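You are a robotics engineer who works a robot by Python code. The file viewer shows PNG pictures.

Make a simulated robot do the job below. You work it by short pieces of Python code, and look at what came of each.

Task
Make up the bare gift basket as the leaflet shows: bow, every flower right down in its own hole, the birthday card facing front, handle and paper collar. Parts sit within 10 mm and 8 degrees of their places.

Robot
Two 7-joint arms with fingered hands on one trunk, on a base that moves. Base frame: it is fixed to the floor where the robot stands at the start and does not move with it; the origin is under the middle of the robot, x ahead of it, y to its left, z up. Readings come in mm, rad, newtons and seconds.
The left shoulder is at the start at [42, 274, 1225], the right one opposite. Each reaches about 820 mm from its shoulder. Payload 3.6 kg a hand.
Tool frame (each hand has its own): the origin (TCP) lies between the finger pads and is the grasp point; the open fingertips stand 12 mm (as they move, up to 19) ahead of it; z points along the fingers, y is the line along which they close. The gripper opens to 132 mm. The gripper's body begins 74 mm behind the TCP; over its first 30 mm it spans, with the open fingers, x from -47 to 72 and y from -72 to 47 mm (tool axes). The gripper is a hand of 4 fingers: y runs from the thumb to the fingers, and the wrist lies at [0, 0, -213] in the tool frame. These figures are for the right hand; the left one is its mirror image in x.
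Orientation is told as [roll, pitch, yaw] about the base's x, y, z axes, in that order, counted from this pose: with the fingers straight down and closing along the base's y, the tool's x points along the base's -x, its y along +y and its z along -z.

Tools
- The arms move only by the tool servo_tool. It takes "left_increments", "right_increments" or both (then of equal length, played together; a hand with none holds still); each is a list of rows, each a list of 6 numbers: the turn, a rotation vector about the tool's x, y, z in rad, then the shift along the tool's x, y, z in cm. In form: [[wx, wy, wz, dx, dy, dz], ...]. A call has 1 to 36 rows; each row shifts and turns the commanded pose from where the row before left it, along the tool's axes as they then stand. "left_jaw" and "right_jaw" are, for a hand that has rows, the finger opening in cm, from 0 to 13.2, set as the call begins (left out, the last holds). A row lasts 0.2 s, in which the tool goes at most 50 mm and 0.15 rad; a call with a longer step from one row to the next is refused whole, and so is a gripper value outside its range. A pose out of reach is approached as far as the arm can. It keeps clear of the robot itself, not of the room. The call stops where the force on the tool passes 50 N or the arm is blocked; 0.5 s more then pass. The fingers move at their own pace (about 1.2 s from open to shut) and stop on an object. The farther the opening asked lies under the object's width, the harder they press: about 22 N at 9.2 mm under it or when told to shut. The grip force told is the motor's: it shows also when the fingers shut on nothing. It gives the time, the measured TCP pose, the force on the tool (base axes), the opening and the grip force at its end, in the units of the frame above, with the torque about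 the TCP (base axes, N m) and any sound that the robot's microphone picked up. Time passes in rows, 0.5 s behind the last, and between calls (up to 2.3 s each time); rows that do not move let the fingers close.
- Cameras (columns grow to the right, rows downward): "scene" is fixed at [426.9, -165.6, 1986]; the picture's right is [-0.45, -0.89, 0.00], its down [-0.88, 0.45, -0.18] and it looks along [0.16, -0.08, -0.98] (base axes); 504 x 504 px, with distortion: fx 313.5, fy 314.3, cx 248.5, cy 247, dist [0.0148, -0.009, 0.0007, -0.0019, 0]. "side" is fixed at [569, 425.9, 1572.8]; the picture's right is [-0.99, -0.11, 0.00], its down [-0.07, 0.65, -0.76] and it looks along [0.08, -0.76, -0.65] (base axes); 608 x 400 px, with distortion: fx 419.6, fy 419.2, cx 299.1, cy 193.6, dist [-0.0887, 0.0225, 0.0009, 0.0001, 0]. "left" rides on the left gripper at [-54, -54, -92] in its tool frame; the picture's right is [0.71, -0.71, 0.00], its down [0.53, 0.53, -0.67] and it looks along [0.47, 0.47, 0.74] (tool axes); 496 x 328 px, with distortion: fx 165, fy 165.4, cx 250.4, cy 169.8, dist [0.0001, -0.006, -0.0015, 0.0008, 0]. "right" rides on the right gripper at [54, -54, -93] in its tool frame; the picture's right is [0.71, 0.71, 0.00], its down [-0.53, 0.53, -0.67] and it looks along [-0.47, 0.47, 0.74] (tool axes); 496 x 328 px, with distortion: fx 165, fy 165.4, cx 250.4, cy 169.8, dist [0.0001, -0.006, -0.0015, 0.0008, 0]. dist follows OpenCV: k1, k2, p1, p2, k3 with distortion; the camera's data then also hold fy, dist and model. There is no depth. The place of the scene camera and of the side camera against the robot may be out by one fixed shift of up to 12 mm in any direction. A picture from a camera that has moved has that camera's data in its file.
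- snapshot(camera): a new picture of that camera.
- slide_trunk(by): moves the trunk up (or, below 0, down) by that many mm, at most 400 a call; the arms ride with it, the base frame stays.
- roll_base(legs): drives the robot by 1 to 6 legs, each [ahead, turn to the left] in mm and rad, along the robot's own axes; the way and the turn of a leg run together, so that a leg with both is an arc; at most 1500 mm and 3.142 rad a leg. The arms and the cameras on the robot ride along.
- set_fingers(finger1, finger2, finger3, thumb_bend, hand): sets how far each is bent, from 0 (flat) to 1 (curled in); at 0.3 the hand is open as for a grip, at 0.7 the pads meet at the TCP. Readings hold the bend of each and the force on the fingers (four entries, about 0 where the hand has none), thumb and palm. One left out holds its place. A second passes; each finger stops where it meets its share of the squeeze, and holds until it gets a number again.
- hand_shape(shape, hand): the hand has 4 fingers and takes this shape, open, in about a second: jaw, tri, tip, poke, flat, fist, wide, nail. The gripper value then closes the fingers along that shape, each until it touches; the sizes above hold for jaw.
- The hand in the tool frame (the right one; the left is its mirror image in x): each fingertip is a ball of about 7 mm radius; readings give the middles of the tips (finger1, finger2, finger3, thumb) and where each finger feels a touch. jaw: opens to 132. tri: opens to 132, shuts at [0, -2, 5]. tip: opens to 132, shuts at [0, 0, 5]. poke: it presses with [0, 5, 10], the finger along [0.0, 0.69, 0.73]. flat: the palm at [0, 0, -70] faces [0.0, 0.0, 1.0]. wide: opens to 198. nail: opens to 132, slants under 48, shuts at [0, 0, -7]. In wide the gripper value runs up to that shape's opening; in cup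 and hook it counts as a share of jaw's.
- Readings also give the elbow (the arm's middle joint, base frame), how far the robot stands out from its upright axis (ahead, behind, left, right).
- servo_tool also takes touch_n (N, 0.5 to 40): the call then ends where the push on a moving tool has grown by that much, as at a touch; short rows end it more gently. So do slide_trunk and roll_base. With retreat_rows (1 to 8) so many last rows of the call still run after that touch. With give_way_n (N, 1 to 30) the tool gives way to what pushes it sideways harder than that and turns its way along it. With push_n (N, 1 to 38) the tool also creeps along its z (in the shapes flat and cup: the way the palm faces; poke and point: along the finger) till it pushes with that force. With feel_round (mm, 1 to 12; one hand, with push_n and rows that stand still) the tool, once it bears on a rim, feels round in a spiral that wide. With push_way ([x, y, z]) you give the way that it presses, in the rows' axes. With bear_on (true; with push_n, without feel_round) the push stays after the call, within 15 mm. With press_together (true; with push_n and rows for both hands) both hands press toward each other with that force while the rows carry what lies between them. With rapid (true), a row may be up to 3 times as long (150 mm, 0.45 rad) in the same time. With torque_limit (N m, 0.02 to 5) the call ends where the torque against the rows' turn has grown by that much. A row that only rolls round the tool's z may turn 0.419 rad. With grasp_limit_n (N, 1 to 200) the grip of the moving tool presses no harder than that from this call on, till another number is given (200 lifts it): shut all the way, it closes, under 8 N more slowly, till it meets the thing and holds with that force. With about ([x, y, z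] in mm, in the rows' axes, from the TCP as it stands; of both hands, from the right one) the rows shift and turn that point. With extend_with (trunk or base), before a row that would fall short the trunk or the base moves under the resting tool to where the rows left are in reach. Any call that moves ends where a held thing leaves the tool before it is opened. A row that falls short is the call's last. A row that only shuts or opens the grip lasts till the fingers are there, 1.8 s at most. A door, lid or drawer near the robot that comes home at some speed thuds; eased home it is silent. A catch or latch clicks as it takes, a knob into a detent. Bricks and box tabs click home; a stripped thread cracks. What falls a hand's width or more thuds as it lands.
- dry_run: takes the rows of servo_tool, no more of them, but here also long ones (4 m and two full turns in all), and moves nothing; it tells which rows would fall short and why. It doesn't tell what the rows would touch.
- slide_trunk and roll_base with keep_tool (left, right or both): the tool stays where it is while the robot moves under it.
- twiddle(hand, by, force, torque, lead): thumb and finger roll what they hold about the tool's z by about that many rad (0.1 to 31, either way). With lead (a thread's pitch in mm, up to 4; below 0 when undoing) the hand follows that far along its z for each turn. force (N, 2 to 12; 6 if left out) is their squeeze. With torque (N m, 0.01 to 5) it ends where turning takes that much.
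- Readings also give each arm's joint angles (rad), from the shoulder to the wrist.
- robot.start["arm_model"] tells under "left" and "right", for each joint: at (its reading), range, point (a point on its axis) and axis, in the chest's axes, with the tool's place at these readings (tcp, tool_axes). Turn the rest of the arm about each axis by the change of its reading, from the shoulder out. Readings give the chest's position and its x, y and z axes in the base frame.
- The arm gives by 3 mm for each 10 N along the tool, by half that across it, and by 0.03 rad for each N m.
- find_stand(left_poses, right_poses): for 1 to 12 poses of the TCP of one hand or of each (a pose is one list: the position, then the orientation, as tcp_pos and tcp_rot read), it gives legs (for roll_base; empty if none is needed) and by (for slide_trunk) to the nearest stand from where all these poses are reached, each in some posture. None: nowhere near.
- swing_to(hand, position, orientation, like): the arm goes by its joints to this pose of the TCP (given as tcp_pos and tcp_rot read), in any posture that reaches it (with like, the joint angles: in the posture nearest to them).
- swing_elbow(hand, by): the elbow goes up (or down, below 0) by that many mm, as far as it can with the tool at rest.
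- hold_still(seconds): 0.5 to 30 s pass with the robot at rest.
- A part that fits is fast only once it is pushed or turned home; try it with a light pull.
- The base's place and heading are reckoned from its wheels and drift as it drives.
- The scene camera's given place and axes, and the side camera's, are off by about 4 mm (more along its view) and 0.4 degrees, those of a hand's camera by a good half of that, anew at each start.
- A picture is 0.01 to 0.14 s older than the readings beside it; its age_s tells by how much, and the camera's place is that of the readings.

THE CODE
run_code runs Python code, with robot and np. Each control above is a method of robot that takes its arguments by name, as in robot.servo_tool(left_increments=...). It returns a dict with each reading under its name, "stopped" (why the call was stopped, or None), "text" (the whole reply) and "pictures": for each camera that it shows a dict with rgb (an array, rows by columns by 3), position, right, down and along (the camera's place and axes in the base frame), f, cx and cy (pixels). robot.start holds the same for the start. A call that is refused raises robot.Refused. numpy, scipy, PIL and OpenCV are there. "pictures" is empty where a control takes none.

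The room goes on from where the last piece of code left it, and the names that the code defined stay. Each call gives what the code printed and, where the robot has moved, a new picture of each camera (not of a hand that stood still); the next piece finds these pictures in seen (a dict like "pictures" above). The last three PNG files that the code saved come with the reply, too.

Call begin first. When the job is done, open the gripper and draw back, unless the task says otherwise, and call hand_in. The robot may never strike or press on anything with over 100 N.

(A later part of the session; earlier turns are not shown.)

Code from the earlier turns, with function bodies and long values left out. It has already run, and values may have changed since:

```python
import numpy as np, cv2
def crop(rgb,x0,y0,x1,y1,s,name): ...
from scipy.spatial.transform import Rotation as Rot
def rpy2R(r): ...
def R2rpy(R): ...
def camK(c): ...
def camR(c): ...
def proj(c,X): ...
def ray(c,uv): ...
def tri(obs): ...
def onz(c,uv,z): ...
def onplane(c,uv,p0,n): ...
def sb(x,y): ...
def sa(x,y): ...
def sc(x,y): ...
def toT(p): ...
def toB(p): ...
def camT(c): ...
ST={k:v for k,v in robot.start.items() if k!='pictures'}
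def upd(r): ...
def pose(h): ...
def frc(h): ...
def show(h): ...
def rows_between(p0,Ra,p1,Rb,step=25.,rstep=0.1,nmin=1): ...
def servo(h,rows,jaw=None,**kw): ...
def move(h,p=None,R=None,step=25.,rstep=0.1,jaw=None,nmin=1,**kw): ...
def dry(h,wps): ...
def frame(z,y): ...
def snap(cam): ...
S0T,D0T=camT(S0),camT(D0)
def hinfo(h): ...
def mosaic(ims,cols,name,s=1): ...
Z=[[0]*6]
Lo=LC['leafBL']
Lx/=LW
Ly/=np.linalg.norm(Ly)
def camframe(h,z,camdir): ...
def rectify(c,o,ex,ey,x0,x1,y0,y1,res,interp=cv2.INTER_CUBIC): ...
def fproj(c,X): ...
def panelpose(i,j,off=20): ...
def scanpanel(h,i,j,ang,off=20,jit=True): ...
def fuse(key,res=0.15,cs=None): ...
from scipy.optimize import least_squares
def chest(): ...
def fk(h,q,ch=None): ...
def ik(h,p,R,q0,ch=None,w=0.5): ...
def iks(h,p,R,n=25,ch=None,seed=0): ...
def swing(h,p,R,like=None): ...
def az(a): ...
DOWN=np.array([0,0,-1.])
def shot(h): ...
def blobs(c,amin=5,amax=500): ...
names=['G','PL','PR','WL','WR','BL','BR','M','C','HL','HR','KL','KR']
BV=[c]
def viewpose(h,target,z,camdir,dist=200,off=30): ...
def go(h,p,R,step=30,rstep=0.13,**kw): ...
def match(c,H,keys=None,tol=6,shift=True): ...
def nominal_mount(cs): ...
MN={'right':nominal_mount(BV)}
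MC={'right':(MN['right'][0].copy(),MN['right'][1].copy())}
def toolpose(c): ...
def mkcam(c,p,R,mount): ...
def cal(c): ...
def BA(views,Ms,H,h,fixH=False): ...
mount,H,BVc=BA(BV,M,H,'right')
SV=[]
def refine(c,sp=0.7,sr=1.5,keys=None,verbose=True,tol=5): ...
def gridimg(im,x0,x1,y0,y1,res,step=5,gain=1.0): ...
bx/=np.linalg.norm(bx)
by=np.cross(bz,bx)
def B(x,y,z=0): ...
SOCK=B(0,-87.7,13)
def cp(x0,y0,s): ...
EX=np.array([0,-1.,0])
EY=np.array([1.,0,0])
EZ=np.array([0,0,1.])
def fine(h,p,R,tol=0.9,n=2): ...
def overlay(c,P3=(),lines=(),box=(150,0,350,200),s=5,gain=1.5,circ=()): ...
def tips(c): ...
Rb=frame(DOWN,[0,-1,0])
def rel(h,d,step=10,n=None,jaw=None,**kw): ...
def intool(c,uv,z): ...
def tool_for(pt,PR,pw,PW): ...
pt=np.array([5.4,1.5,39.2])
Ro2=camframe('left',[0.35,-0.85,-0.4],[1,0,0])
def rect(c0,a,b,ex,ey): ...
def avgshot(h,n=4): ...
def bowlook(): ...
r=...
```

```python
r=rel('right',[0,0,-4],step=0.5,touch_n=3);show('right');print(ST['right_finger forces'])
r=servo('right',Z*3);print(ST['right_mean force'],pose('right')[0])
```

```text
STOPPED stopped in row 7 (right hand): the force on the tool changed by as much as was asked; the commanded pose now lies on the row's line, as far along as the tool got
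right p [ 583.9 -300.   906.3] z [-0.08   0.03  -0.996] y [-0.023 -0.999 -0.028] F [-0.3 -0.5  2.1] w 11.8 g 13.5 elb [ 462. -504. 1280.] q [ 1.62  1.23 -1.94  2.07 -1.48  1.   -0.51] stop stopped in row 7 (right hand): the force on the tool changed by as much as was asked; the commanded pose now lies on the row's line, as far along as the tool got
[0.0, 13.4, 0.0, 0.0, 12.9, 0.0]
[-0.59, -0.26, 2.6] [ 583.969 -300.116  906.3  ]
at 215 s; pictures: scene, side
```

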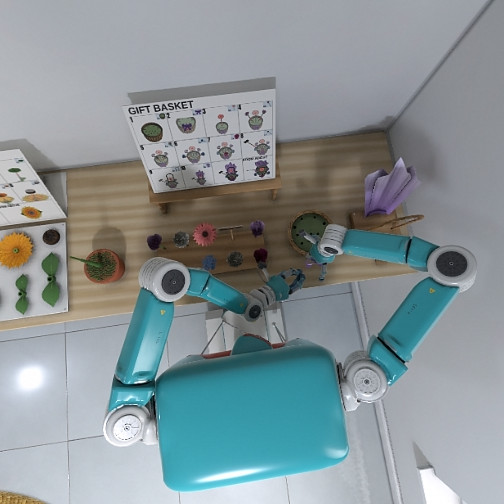

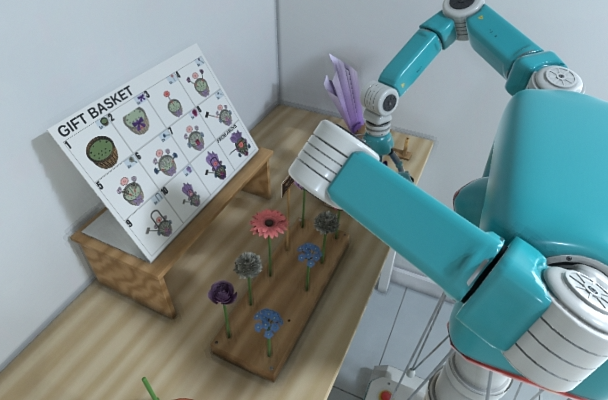

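```python
rel('right',[0,0,1],n=1)
r=servo('right',Z*3,1.75);hinfo('right')
rel('right',[0,0,12],step=3);print(ST['right_finger forces'])
rel('right',[0,0,40],step=10);show('right')
cr2=refine(avgshot('right',2));cl2=avgshot('left',2)
a=overlay(cr2,box=(200,70,300,170),s=7,gain=1.8)
b=overlay(cl2,box=(180,45,280,145),s=7,gain=1.8)
mosaic([a,np.ascontiguousarray(np.rot90(b))],2,'a.png')
```

```text
tip w 16.8 bend [0.25, 0.66, 0.25, 0.65] tips [[78.2, 0.2, 2.0], [-0.6, 14.5, 4.8], [-77.6, -0.2, 3.6], [0.6, -13.7, 4.6]] ff [0.0, 0.5, 0.0, 0.1, 0.1, 0.1]
[0.0, 0.1, 0.0, 0.0, 0.1, 0.0]
right p [ 582.9 -299.5  961.7] z [-0.082  0.029 -0.996] y [-0.024 -0.999 -0.027] F [ 0.1  0.8 -0.2] w 19.0 g 0.0 elb [ 441. -514. 1303.] q [ 1.71  1.31 -1.88  2.11 -1.38  1.11 -0.55] stop None
refine ['G', 'PR', 'WL', 'WR', 'BL', 'BR', 'M'] [ 0.   0.6 -2.4  0.3  0.3 -0.4] rms px 0.05
at 219 s; pictures: scene, right, side, a.png
```

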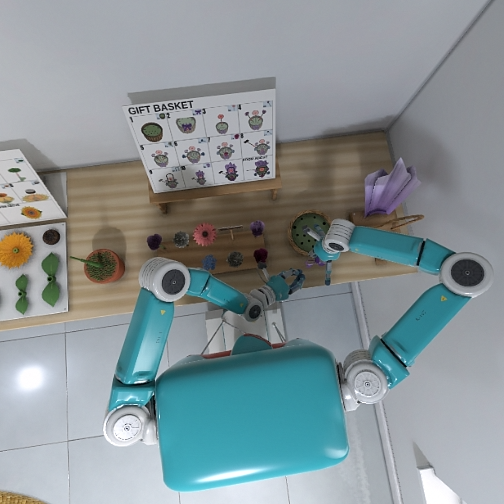

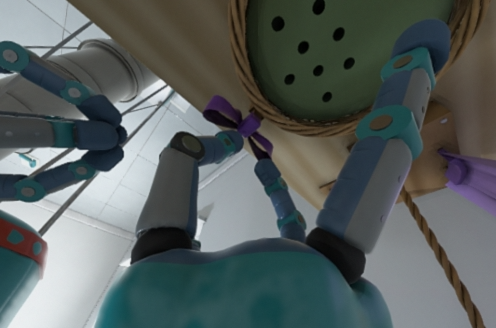

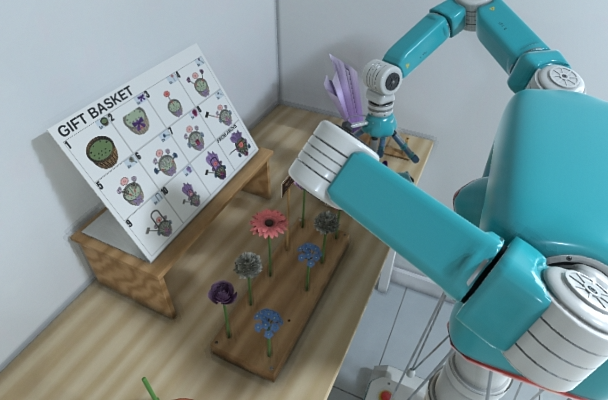

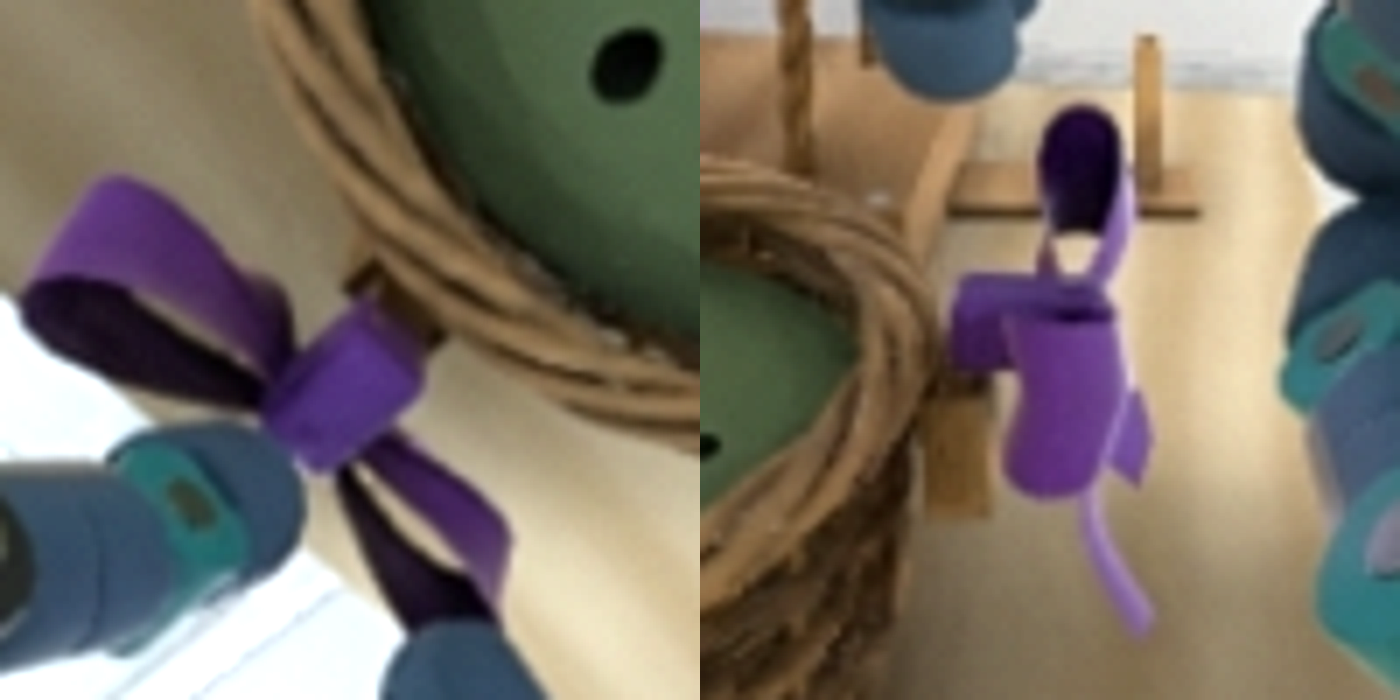

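```python
go('right',[560,-350,1080],Rb)
upd(robot.hand_shape(shape='jaw',hand='right'))
go('right',[530,-480,1150],Rb);show('right')
go('left',[525,-200,1060],Ro2,step=20)
servo('left',Z*2,13.2)
LV=[]
for a,z,dist in [(0,[0.25,-0.6,-0.8],210),(-45,[0.25,-0.55,-0.8],190),(-90,[0.25,-0.5,-0.8],200),(-140,[0.2,-0.55,-0.8],190),(60,[0.25,-0.55,-0.8],210)]:
    p,R=viewpose('left',H['G'],z,az(a),dist,10)
    cam=p+R@np.array([-54,-54,-93]);print(a,p.round(0),cam.round(0),dry('left',[(p,R)])['text'].split('\n')[0][:200])
```

```text
right p [ 529.1 -477.9 1149.9] z [ 0.003  0.004 -1.   ] y [-0.002 -1.    -0.004] F [ 0.   0.5 -0.4] w 132.0 g 0.1 elb [ 262. -577. 1312.] q [ 1.98  1.94 -1.68  2.02 -1.19  1.71 -1.13] stop None
0 [ 636. -234.  967.] [ 688. -169. 1054.] every row is in reach
-45 [ 643. -242.  950.] [ 672. -228. 1066.] every row is in reach
-90 [ 648. -237.  961.] [ 613. -255. 1075.] left hand would fall short: row 6, 7, 8 (row 6: the arm would meet the robot's body; short by 10.0 mm and 0.122 rad; another posture of the arm reaches the last pose; with extend_with the robot looks 
-140 [ 663. -241.  955.] [ 581. -231. 1043.] left hand would fall short: row 11 (row 11: the arm would meet the robot's body; short by 4.0 mm and 0.07 rad; the last pose is in reach with the trunk moved by -50.0 mm; with extend_with the robot lo
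60 [ 639. -243.  975.] [ 664. -137. 1026.] every row is in reach
at 227 s; pictures: scene, right, left, side
```

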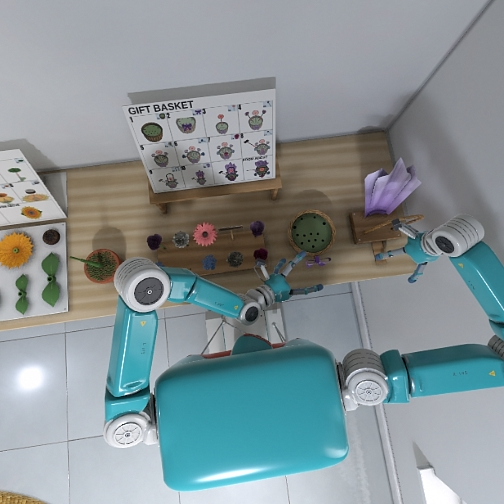

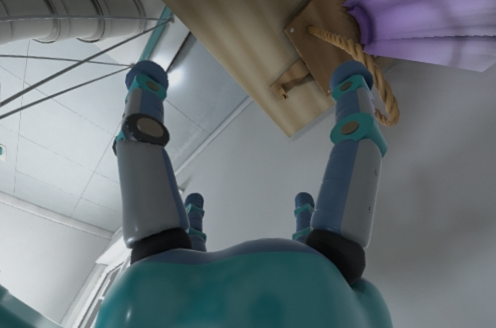

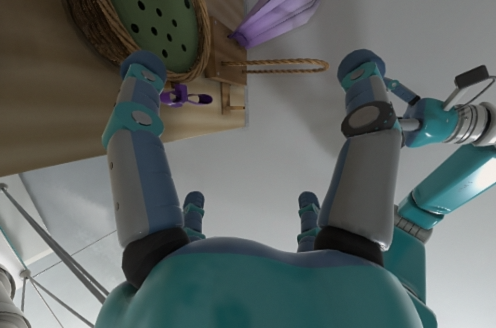

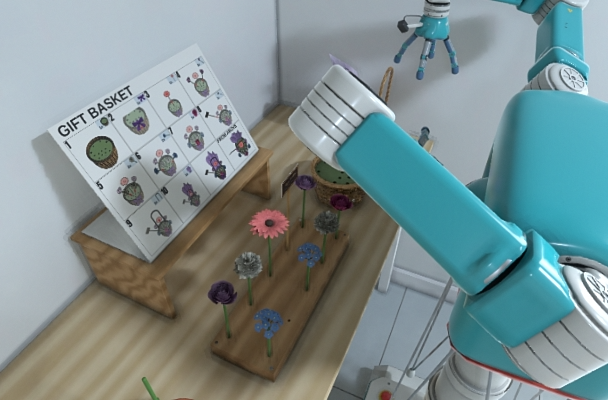

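```python
def finger_pts(r,zt=5.):
    b=np.array([34.,-72]);t=np.array([r,zt]);d=np.linalg.norm(t-b);l1,l2=47.,40.
    if d>=l1+l2: k=b+(t-b)*l1/(l1+l2)
    else:
        a=(l1*l1-l2*l2+d*d)/(2*d);u=(t-b)/d;k=b+u*a+np.array([u[1],-u[0]])*np.sqrt(l1*l1-a*a)
    return [(b+(k-b)*s,10) for s in (0,.25,.5,.75,1)]+[(k+(t-k)*s,9) for s in (.33,.66)]+[(t,8)]
def hand_spheres(h,w=None,shape='jaw'):
    w=ST[h+'_width'] if w is None else w
    S=[]
    for k,d in enumerate([(1,0),(0,1),(-1,0),(0,-1)]):
        if shape=='tip' and k in(0,2): fp=finger_pts(96,-9)+finger_pts(76,4)
        else: fp=finger_pts(w/2+6.5)
        S+=[[d[0]*q[0],d[1]*q[0],q[1],r] for q,r in fp]
    for a in np.arange(0,6.28,0.785): S+=[[28*np.cos(a),28*np.sin(a),-90,20]]
    S+=[[0,0,z,44] for z in (-115,-140,-170)]+[[0,0,-213,62]]
    sx=-1 if h=='left' else 1
    S+=[[sx*56,-56,-100,22],[sx*40,-40,-105,12],[sx*55,-55,-130,10]]
    return np.array(S,float)
def caps(a,b,r,step=8):
    a=np.array(a,float);b=np.array(b,float);n=int(np.linalg.norm(b-a)/step)+2
    return np.c_[np.linspace(a,b,n),np.full(n,r)]
def ringS(c,ex,ey,Rr,r,n=24): 
    t=np.linspace(0,2*np.pi,n,endpoint=False)[:,None];return np.c_[np.array(c)+Rr*(np.array(ex)*np.cos(t)+np.array(ey)*np.sin(t)),np.full(n,r)]
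OB={}
RK={'pL':[696,231,985],'wL':[696,147,972],'g':[695,65,1002],'pR':[697,-105,980],'bL':[607,235,962],'bR':[608,63,962],'wR':[608,-20,972],'m':[607,-103,956]}
def setrack():
    for k,p in RK.items():
        p=np.array(p,float)
        OB['r_'+k]=np.r_[caps([p[0],p[1],840],p,3),ringS(p,EX,EY,29,9,16) if k=='g' else np.c_[[p],[25]]]
setrack()
OB['r_card']=np.r_[caps([690,-20,840],[690,-20,1030],3),caps([689,-57,1065],[689,17,1065],3),caps([689,-57,1030],[689,17,1030],3),caps([689,-57,1048],[689,17,1048],3)]
def setbasket():
    OB['rim']=ringS(B(0,0,14),bx,by,77,8,50)
    OB['foam']=np.concatenate([ringS(B(0,0,-10),bx,by,r,10,int(r/2)+1) for r in (0,15,30,45,60)])
    OB['bow']=np.r_[caps(B(-38,-106,26),B(38,-106,26),12),caps(B(0,-90,22),B(0,-106,22),8)]
setbasket()
OB['handle']=np.r_[caps([656,-508,840],[656,-508,1020],6),caps([656,-620,840],[656,-620,1020],6),ringS([656,-564,1010],EX,EZ,55,6)]
OB['collar']=np.concatenate([caps([730,-564+s*45,845],[825-abs(s)*25,-564+s*100,1085-abs(s)*30],15,15) for s in np.linspace(-1,1,9)])
OB['leaf']=np.concatenate([caps(Lo+[-4,-26,0]+Lx*x,Lo+[-4,-26,0]+Lx*x+Ly*293,8,20) for x in np.arange(0,430,20)]+[caps([845,240,955],[845,-210,955],12,15)])
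def clearance(S,p,R,skip=()):
    W=S[:,:3]@R.T+p;out={}
    for k,O in OB.items():
        if k in skip: continue
        D=np.linalg.norm(W[:,None]-O[None,:,:3],axis=2)-S[:,3:4]-O[None,:,3]
        out[k]=D.min()
    out['wall']=(W[:,1]-S[:,3]).min()+700
    m=W[:,0]>470
    if m.any(): out['table']=(W[m,2]-S[m,3]).min()-840
    return out
def other_hand(h):
    o='left' if h=='right' else 'right';S=hand_spheres(o,None,'tip' if ST[o+'_shape']=='tip' else 'jaw');p,R=pose(o)
    OB['other']=np.r_[np.c_[S[:,:3]@R.T+p,S[:,3]],caps(p-R[:,2]*213,toT(ST[o+'_elbow']),55,40)]
def pathclear(h,wps,S=None,skip=(),start=None,top=3):
    other_hand(h)
    S=hand_spheres(h,None,'tip' if ST[h+'_shape']=='tip' else 'jaw') if S is None else S
    p0,Ra=pose(h) if start is None else start;best={}
    for p,R in wps:
        p=np.array(p,float);rv=Rot.from_matrix(Ra.T@R).as_rotvec();n=int(max(np.linalg.norm(p-p0)/12,np.linalg.norm(rv)/0.12))+1
        for s in np.linspace(0,1,n+1)[1:]:
            for k,v in clearance(S,p0+(p-p0)*s,Ra@Rot.from_rotvec(rv*s).as_matrix(),skip).items(): best[k]=min(best.get(k,1e9),v)
        p0,Ra=p,R
    return [(k,round(float(v))) for k,v in sorted(best.items(),key=lambda kv:kv[1])[:top]]
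def sgo(h,p,R,margin=12,S=None,skip=(),**kw):
    cl=pathclear(h,[(p,R)],S,skip)
    if cl[0][1]<margin: print('TOO CLOSE',np.round(p),cl);return False
    return go(h,p,R,**kw)
for a,z,dist in [(0,[0.25,-0.6,-0.8],235),(40,[0.25,-0.55,-0.8],240),(-45,[0.25,-0.55,-0.8],200),(-90,[0.2,-0.65,-0.8],215),(-140,[0.15,-0.7,-0.8],215),(170,[0.1,-0.7,-0.8],230)]:
    p,R=viewpose('left',H['G'],z,az(a),dist,0)
    if sgo('left',p,R): LV.append(shot('left'));print(a,len(blobs(LV[-1])),np.round(ST['left_joint angles'],2))
mosaic([c['rgb'][0:200,100:400] for c in LV],3,'a.png',1.7)
```

```text
0 12 [ 1.67  0.14 -1.51  1.41  1.27 -0.73 -2.06]
40 12 [ 1.65  0.12 -1.42  1.4   1.24 -0.86 -1.52]
-45 12 [ 1.72  0.02 -1.6   1.22  1.38 -0.67 -2.92]
NOT REACHED [ 651. -225.  971.] left hand would fall short: row 1, 2, 3, 4 (row 1: joint 7 at its end (1 is at the shoulder); short by 2.0 mm and 0.122 rad; another posture of the arm reaches the last pose; with extend_with the robot looks for a place from which the rows are in reach)
NOT REACHED [ 657. -221.  969.] left hand would fall short: row 1, 2, 3, 4, 5, 6, 7, 8 (row 1: joint 7 at its end (1 is at the shoulder); short by 1.0 mm and 0.105 rad; another posture of the arm reaches the last pose; with extend_with the robot looks for a place from which the rows are in r
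NOT REACHED [ 661. -211.  981.] left hand would fall short: row 1, 2, 3, 4, 5, 6, 7, 8, 9, 10 (row 1: joint 7 at its end (1 is at the shoulder); short by 2.0 mm and 0.122 rad; another posture of the arm reaches the last pose; with extend_with the robot looks for a place from which the rows a
at 233 s; pictures: scene, left, side, a.png
```

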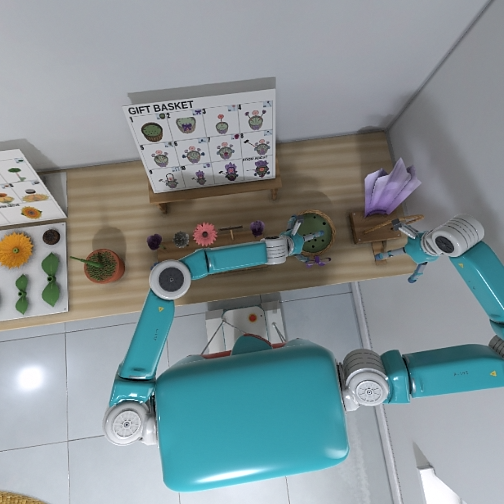

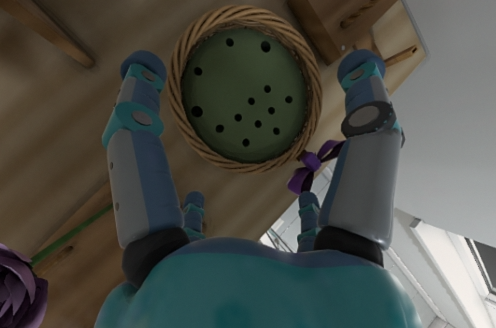

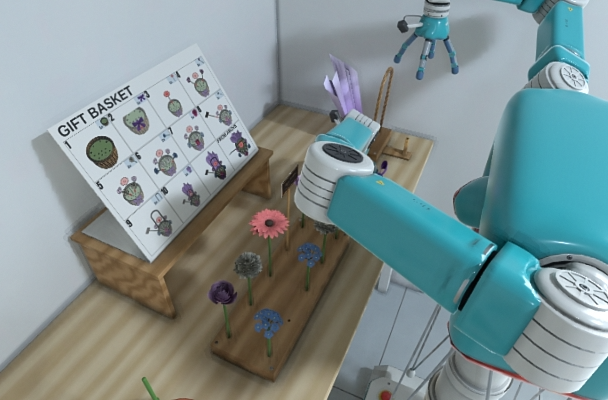

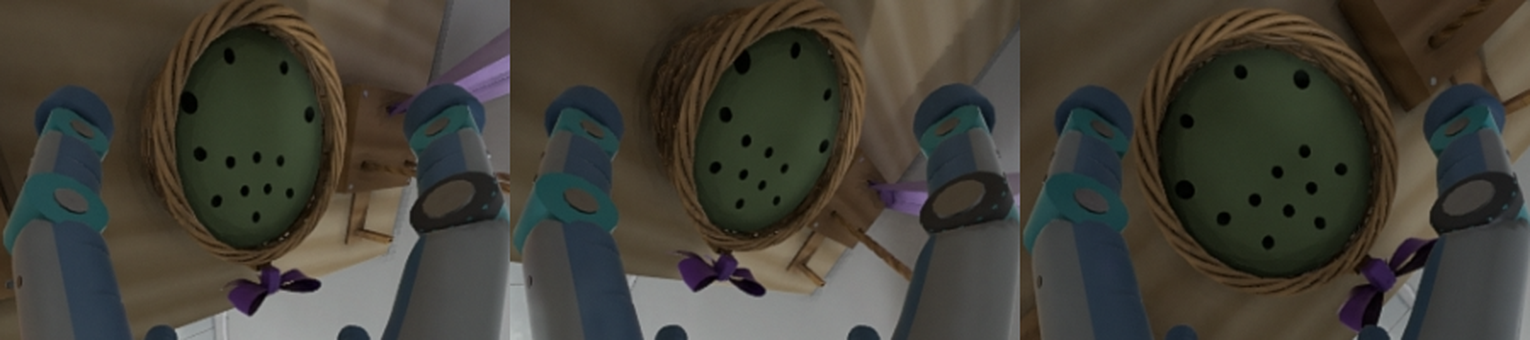

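```python
for a,z,dist in [(30,[0.2,-0.55,-0.8],265),(110,[0.2,-0.55,-0.8],270),(170,[0.15,-0.6,-0.8],235),(-130,[0.15,-0.65,-0.8],215)]:
    p,R=viewpose('left',H['G'],z,az(a),dist,0)
    if sgo('left',p,R): LV.append(shot('left'));print(a,len(blobs(LV[-1])),np.round(ST['left_joint angles'],2))
MN['left']=nominal_mount(LV);MC['left']=MN['left'];print(MN['left'])
def BA2(views,H,sig=(0.5,1.5)):
    Ms=[match(cal(c),H,tol=4) for c in views];print([len(m) for m in Ms])
    TP=[toolpose(c) for c in views];n=len(views)
    def unpack(x):
        mounts={h:(MN[h][0]+x[o:o+3],Rot.from_rotvec(x[o+3:o+6]*1e-3).as_matrix()@MN[h][1]) for h,o in (('right',0),('left',6))}
        HH={k:np.array([H[k][0]+x[13+2*i],H[k][1]+x[14+2*i],H['G'][2]+x[12]]) for i,k in enumerate(names)}
        e=x[39:].reshape(n,6)
        cams=[mkcam(c,p+e[i,:3],Rot.from_rotvec(e[i,3:]*1e-3).as_matrix()@R,mounts[c['h']]) for i,(c,(p,R)) in enumerate(zip(views,TP))]
        return mounts,HH,e,cams
    def f(x):
        mounts,HH,e,cams=unpack(x);res=[x[:3]/3.0,x[3:6]/4.0,x[6:9]/3.0,x[9:12]/4.0,(e[:,:3]/sig[0]).ravel(),(e[:,3:]/sig[1]).ravel()]
        for c,m in zip(cams,Ms):
            ks=list(m);res.append(((fproj(c,np.array([HH[k] for k in ks]))-np.array([m[k][:2] for k in ks]))/0.12).ravel())
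        return np.concatenate(res)
    s=least_squares(f,np.zeros(39+6*n),loss='soft_l1')
    mounts,HH,e,cams=unpack(s.x);sd=np.sqrt(np.diag(np.linalg.inv(s.jac.T@s.jac)))
    print('mounts',s.x[:13].round(2),'\nsd',sd[:13].round(2),'pix rms',0.12*np.sqrt(np.mean(s.fun[12+6*n:]**2)));print(e.round(1))
    return mounts,HH,cams
mounts,H2,_=BA2(BV+SV+LV,H)
print(H2['G'],H['G'])
```

```text
30 12 [ 1.7   0.19 -1.42  1.41  1.41 -0.83 -1.77]
110 12 [ 1.62  0.19 -1.32  1.44  1.31 -0.93 -0.34]
170 10 [ 1.47  0.09 -1.22  1.28  1.29 -0.94  0.59]
-130 12 [ 1.36  0.04 -1.14  1.22  1.21 -0.95  1.36]
(array([-53.944, -54.517, -92.096]), array([[ 0.707, -0.707, -0.   ],
       [ 0.526,  0.526, -0.668],
       [ 0.472,  0.472,  0.744]]))
[12, 11, 13, 13, 13, 12, 12, 11, 12, 9, 9, 9, 12, 12, 12, 12, 11, 10, 12]
mounts [-0.42  0.48 -1.56 -2.89 -4.24  0.23  3.78  4.17 -0.9  -0.46  2.15 -0.59 -0.72] 
sd [0.41 0.39 0.85 1.38 1.76 1.64 0.45 0.43 0.97 1.29 1.71 1.59 0.49] pix rms 0.07473928555943392
[[ 0.6 -0.2  0.1 -0.2 -0.4 -0.1]
 [-0.  -0.  -0.2  0.1 -0.1 -6.5]
 [ 0.4 -0.3  0.3 -0.6 -0.2 -0.5]
 [-1.2  0.1 -0.5  0.2  0.9  2.6]
 [ 0.4  0.6  0.4  0.4 -0.4  0.1]
 [-0.3  0.3 -0.1  0.5  0.1 -0.4]
 [ 0.4  0.1  0.5  0.1  0.1  2.4]
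 [-0.7  0.2 -0.3  0.4  0.7  1.8]
 [ 0.5 -0.7 -0.8 -0.1  0.6 -0.5]
 [-0.8 -0.2 -0.8 -0.   0.6 -0.2]
 [ 0.1  0.4  0.1 -0.4 -0.2  2.9]
 [-0.7 -0.3  0.8 -0.6  0.6 -5.5]
 [-0.5  0.2  0.9  0.1  0.1  0.5]
 [ 0.4 -0.1  0.1 -0.1  0.3 -0.7]
 [-0.6  0.5  0.2  0.4 -0.3 -0.2]
 [ 0.3  1.1 -0.2  1.6 -1.4 -5.4]
 [ 0.4 -0.7 -0.5  0.1  0.2  0.9]
 [ 0.  -0.4  0.1 -0.   0.5  0.8]
 [ 0.  -0.3 -0.3  0.3  0.9  0. ]]
[ 674.499 -300.335  877.701] [ 674.325 -300.401  878.424]
at 243 s; pictures: scene, left, side
```

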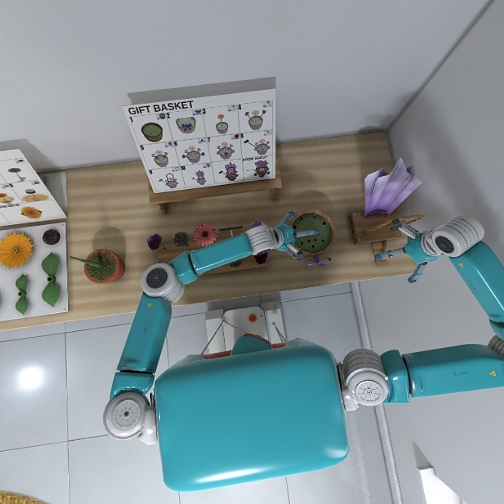

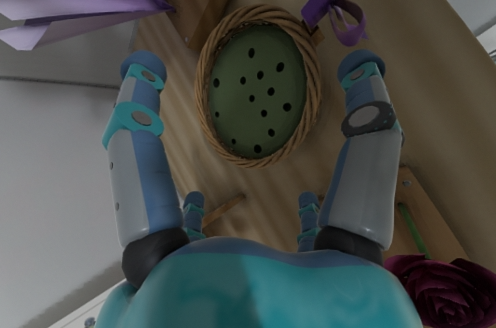

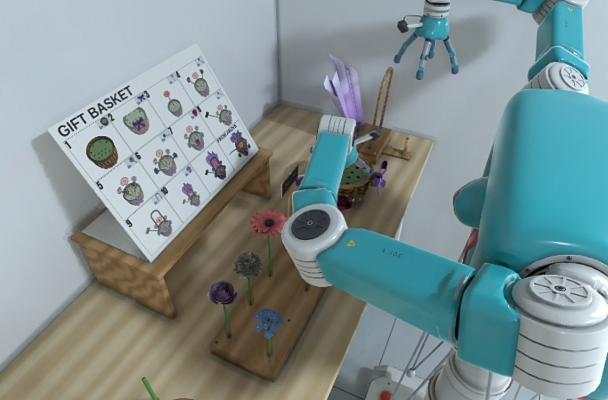

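```python
MC.update(mounts);H=H2;setbasket()
p,R=pose('left')
sgo('left',p+[-40,40,110],R)
Rf=camframe('left',[0.25,0,-1],az(180))
RV=[]
for p,R in [([540,-80,1080],camframe('left',[0.2,-0.3,-1],az(180))),([540,-40,1020],Rf),([540,70,1020],Rf),([540,190,1020],Rf),([650,200,1090],camframe('left',DOWN,az(120))),([670,90,1100],camframe('left',DOWN,az(60))),([650,-10,1130],camframe('left',[0.1,-0.2,-1],az(30)))]:
    if sgo('left',p,R): RV.append(shot('left'));show('left')
mosaic([c['rgb'][0:250,60:440] for c in RV],2,'a.png',2)
```

```text
left p [ 538.3  -80.7 1077.6] z [ 0.187 -0.283 -0.941] y [ 0.694 -0.639  0.331] F [-0.3 -0.6 -0.7] w 130.6 g 0.0 elb [ 571.  260. 1242.] q [ 1.65  0.38 -1.12  1.96  1.43 -1.48  1.17] stop None
left p [ 540.   -38.8 1022.6] z [ 0.246 -0.001 -0.969] y [ 0.684 -0.709  0.174] F [ 0.1  0.9 -0.2] w 130.6 g 0.1 elb [ 571.  240. 1241.] q [ 1.68  0.32 -1.29  1.95  1.42 -1.62  1.18] stop None
left p [ 539.5   69.7 1019. ] z [ 0.236  0.002 -0.972] y [ 0.689 -0.705  0.166] F [0.4 0.8 0.7] w 130.6 g 0.1 elb [ 564.  349. 1241.] q [ 1.56  0.65 -1.28  2.27  1.41 -1.61  1.16] stop None
left p [ 539.3  189.9 1020.1] z [ 0.248  0.001 -0.969] y [ 0.689 -0.703  0.175] F [-0.6  0.1 -0.8] w 130.6 g 0.0 elb [ 496.  479. 1248.] q [ 1.42  1.11 -1.23  2.51  1.4  -1.53  0.94] stop None
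left p [ 651.8  199.4 1088.8] z [-0.009 -0.002 -1.   ] y [-0.264 -0.964  0.004] F [-0.4  0.5 -0.5] w 130.6 g 0.0 elb [ 509.  453. 1274.] q [ 1.54  1.03 -1.17  1.84  1.78 -1.66 -0.68] stop None
left p [ 670.1   91.8 1100.4] z [ 0.003  0.007 -1.   ] y [-0.966 -0.258 -0.005] F [-0.9  0.1 -0.3] w 130.6 g 0.1 elb [ 558.  354. 1269.] q [ 1.64  0.69 -1.15  1.61  1.73 -1.73 -1.6 ] stop None
left p [ 649.   -10.6 1130.6] z [ 0.097 -0.195 -0.976] y [-0.958  0.248 -0.145] F [0.6 0.6 0.2] w 130.6 g 0.0 elb [ 567.  305. 1268.] q [ 1.68  0.54 -1.06  1.61  1.67 -1.59 -1.96] stop None
at 257 s; pictures: scene, left, side, a.png
```

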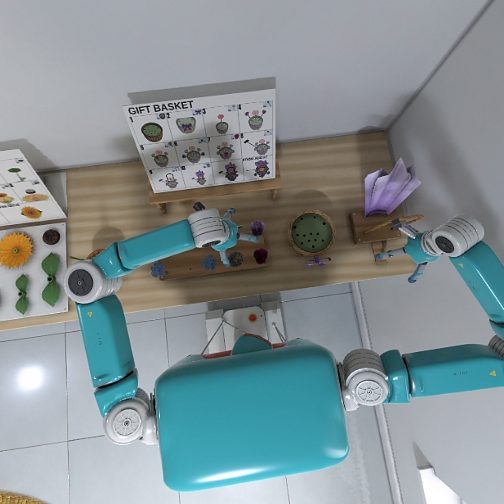

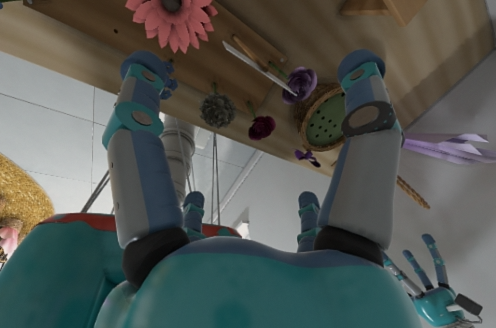

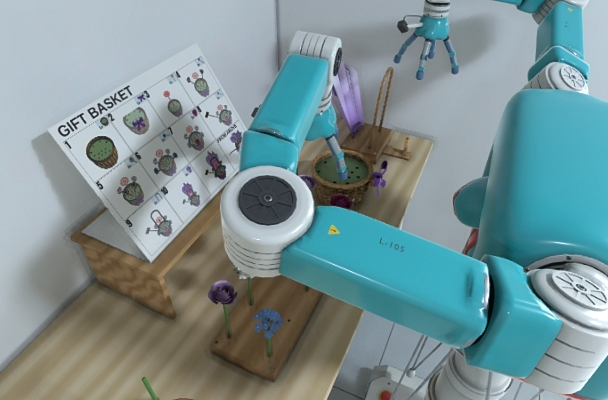

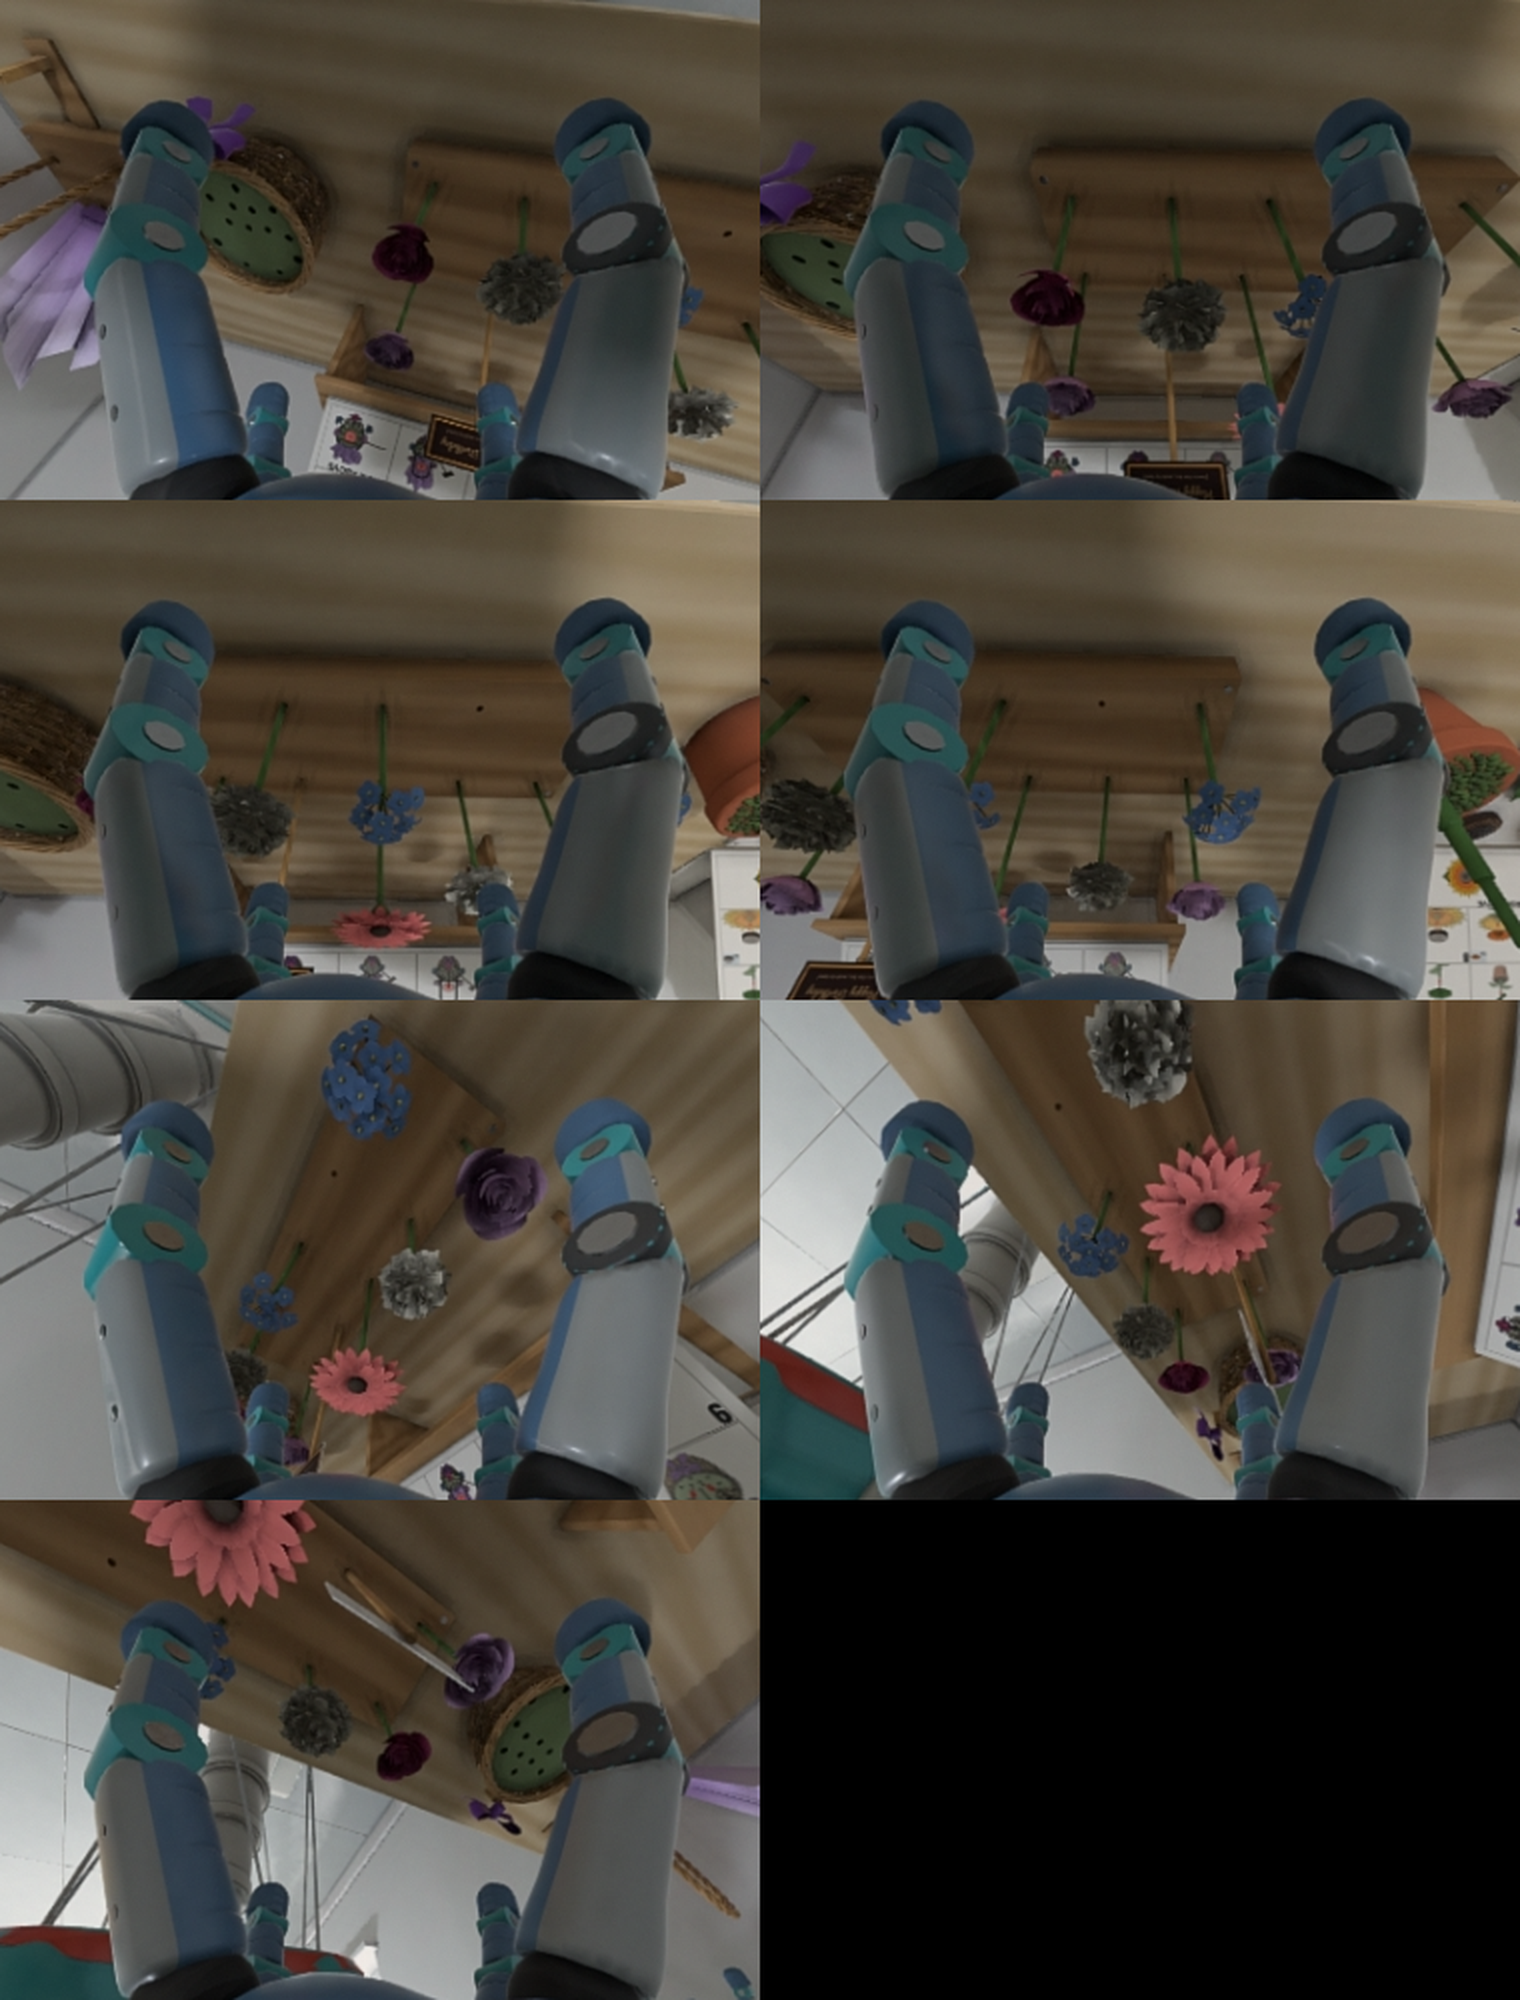

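```python
RC=[cal(c) for c in RV]
def mp(i,x,y): return (RC[i],(60+(x-760*(i%2)+.5)/2-.5,(y-500*(i//2)+.5)/2-.5))
hd={'m':[(0,403,256),(1,1047,298),(5,1185,1377),(6,403,1755)],'wR':[(0,521,289),(1,1182,315),(3,808,816),(5,1143,1329),(6,315,1720)],
'pR':[(0,389,351),(6,480,1669)],'pL':[(1,1475,398),(3,1196,900),(4,502,1193)],'bR':[(2,387,813),(4,271,1301),(5,1093,1246)],'bL':[(3,1220,813),(4,366,1079)],
'wL':[(2,478,889),(3,1099,886),(4,414,1283)],'g':[(2,380,929),(4,357,1385),(5,1209,1216),(6,226,1510)]}
bs={'m':[(0,432,186),(1,1071,199)],'wR':[(0,525,199),(1,1171,199),(2,284,705)],'pR':[(0,412,286),(1,1085,273)],'bR':[(1,1271,201),(2,383,706),(3,1002,701),(4,301,1243)],
'bL':[(1,1464,204),(3,1200,704)],'g':[(1,1243,277),(3,1029,777),(4,372,1281)],'wL':[(2,459,782),(3,1107,777),(4,411,1220)],'pL':[(2,536,785),(3,1186,779),(4,464,1141)],'e':[(0,727,233),(2,479,708),(3,1101,703),(4,333,1173),(5,1058,1106),(6,111,1562)]}
FT={}
for k,v in bs.items():
    X,e=tri([mp(*a) for a in v]);FT[k]=X;print('foot',k,X.round(1),e.round(1))
for k,v in hd.items():
    X,e=tri([mp(*a) for a in v]);RK[k]=X;print('head',k,X.round(1),e.round(1))
setrack()
```

```text
foot m [ 626.6 -104.5  819.7] [0.7 0.7]
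foot wR [616.7 -14.5 835.9] [0.4 0.4 0.1]
foot pR [1010.5 -166.8  545.7] [15. 15.]
foot bR [617.7  71.5 836.2] [1.1 0.7 1.  0.9]
foot bL [619.8 240.8 837.1] [0.9 0.9]
foot g [708.6  69.8 837.3] [1.1 1.7 1.2]
foot wL [710.4 154.2 834.3] [0.9 1.4 0.6]
foot pL [712.6 240.  835.8] [1.3 1.4 0.3]
foot e [620.  155.6 834.6] [1.  1.  0.3 0.5 0.4 1.5]
head m [ 611.6 -101.1  953.1] [1.1 0.9 0.3 0.6]
head wR [610.9 -13.9 966. ] [0.8 0.6 3.5 1.9 2.4]
head pR [ 702.3 -103.7  979.8] [0.3 0.3]
head pL [706.8 239.  980.7] [2.4 2.7 2. ]
head bR [614.7  73.3 955.1] [1.2 2.3 1.5]
head bL [615.7 243.2 957.9] [1.7 1.7]
head wL [705.1 154.2 966.3] [1.5 0.9 2. ]
head g [ 700.4   68.5 1003.4] [0.2 1.6 1.2 2.7]
at 257 s; pictures: none, as the robot has not moved
```

```python
ims=[]
for k,i in [('g',2),('pL',3),('wL',3),('bR',2),('m',1),('wR',1)]:
    X=RK[k];c=RC[i];d=X-c['position'];print(k,np.degrees(np.arcsin(d[2]/np.linalg.norm(d))).round(0))
    ims.append(gridimg(rectify(c,[X[0],X[1],0],EX,EZ,-45,45,X[2]-55,X[2]+35,0.18),-45,45,X[2]-55,X[2]+35,0.18,10,1.8))
mosaic(ims,3,'a.png')
```

```text
g -19.0
pL -23.0
wL -26.0
bR -39.0
m -39.0
wR -38.0
at 257 s; pictures: a.png
```

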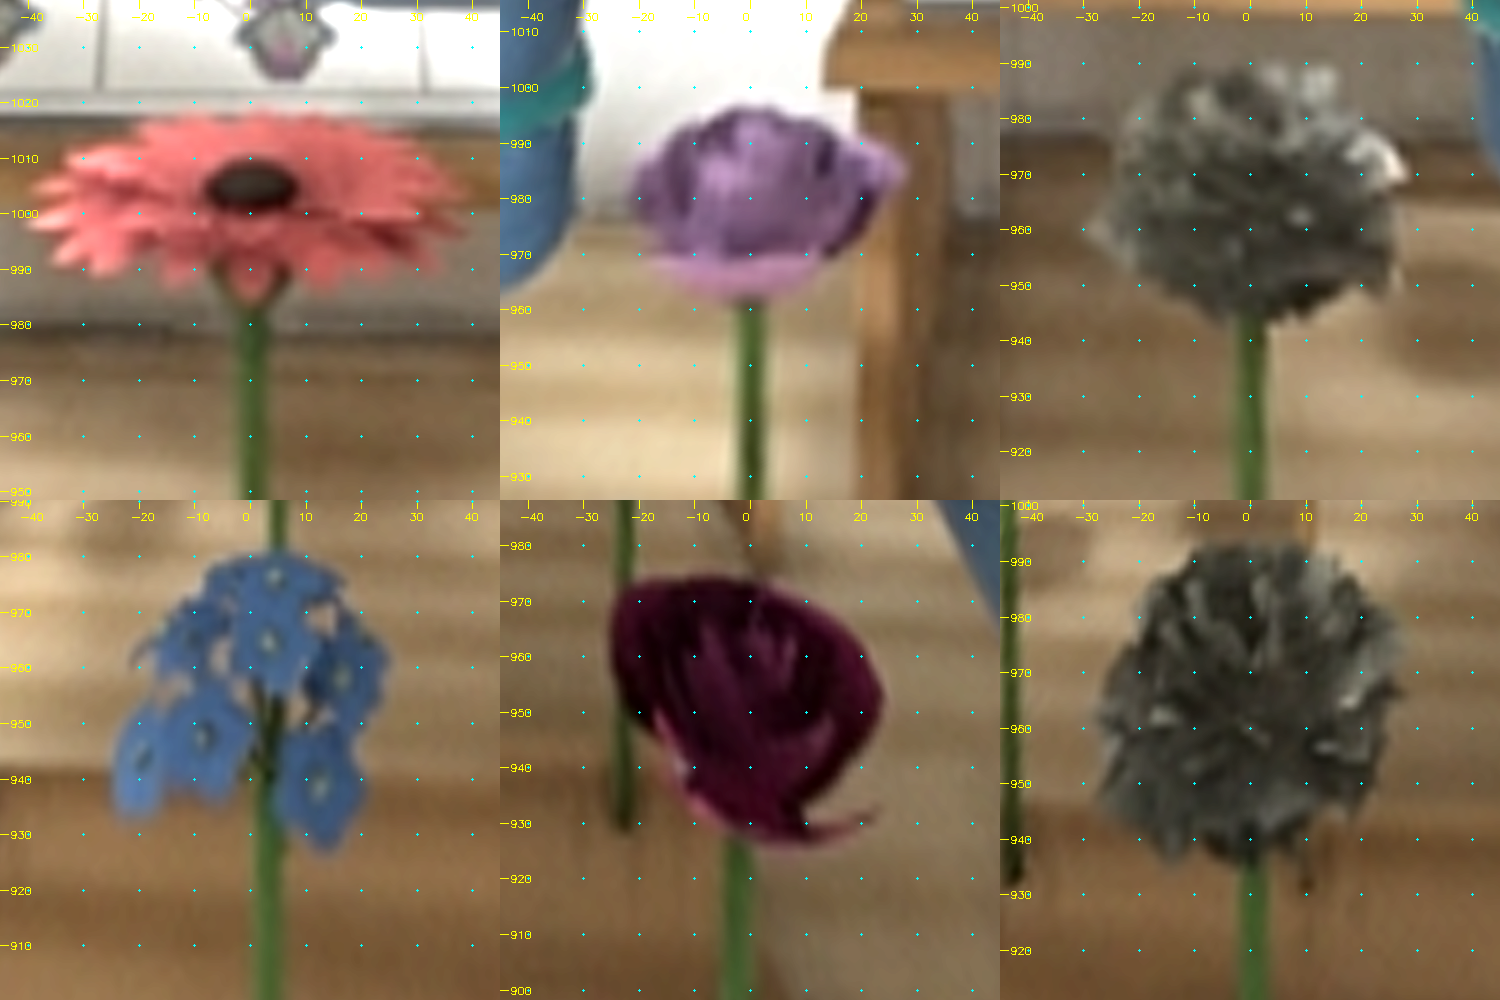

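```python
print(tri([mp(6,327,1585),mp(5,1241,1311)]))
ims=[]
for i in (0,1,3):
    ims.append(gridimg(rectify(RC[i],[692,0,0],EX,EZ,-40,70,1000,1090,0.22),-40,70,1000,1090,0.22,10,1.8))
for i in (5,6):
    ims.append(gridimg(rectify(RC[i],[0,0,1068],EX,EY,-40,70,650,740,0.22),-40,70,650,740,0.22,10,1.8))
mosaic(ims,3,'a.png')
```

```text
(array([ 696.174,   20.89 , 1035.287]), array([0.567, 0.567]))
at 257 s; pictures: a.png
```

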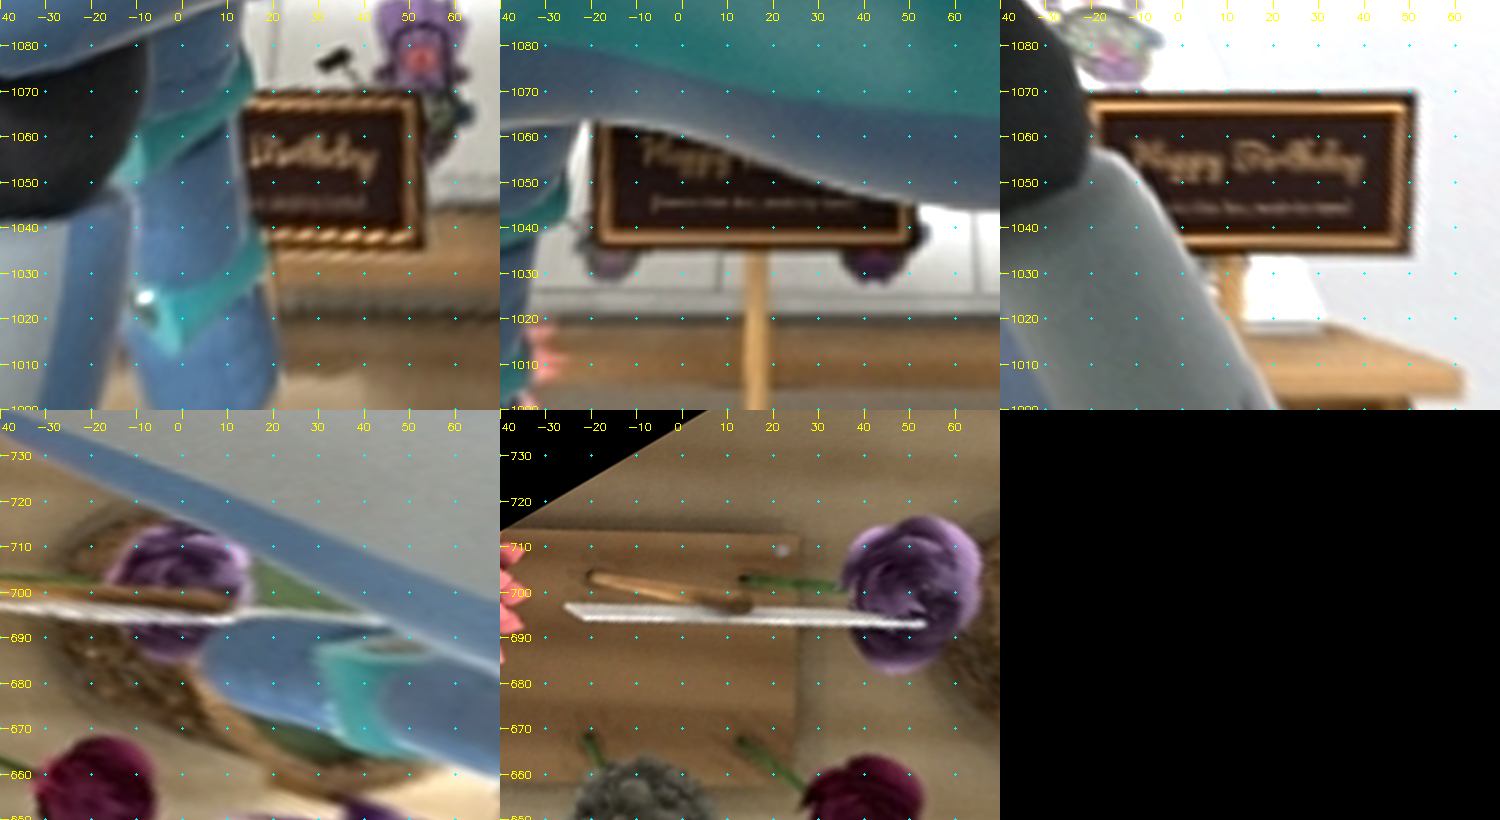

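```python
OB['r_card']=np.r_[caps([705,-16,836],[697,-16,1070],3),*[caps([694,-51,z],[694,19,z],1.5,4) for z in (1036,1044,1052,1060,1069)]]
Xp=tri([(S0T,(73,258)),(D0T,(144,379))]);print(Xp)
OB['pot']=np.r_[caps([640,375,850],[640,375,880],60),caps([640,375,880],[640,375,1080],8)]
RLp=camframe('left',[0.15,0,-1],az(60))
sgo('left',[600,150,1180],RLp);sgo('left',[570,380,1180],RLp);show('left')
Rg=camframe('right',DOWN,az(0))
servo('right',Z*2,10.5)
sgo('right',[600,-250,1150],Rg);sgo('right',[700.4,68.5,1130],Rg);show('right')
print(pathclear('right',[([700.4,68.5,993],Rg)],top=4))
```

```text
(array([ 659.789,  463.399, 1091.402]), array([1.129, 1.129]))
left p [ 569.4  379.5 1182.3] z [ 0.145  0.001 -0.989] y [-0.955 -0.263 -0.14 ] F [-0.2 -0.5 -0.5] w 130.6 g 0.1 elb [ 332.  565. 1306.] q [ 1.36  1.72 -0.81  2.11  1.95 -1.74 -2.07] stop None
right p [ 702.3   68.  1129.5] z [-0.001 -0.008 -1.   ] y [-0.709 -0.706  0.007] F [-0.9 -0.4  0.2] w 101.9 g 0.1 elb [ 531. -159. 1317.] q [ 2.    0.13 -1.48  0.76 -1.13  1.63  0.24] stop None
[('r_card', 5), ('r_g', 12), ('r_wL', 29), ('r_bR', 33)]
at 268 s; pictures: scene, right, left, side
```

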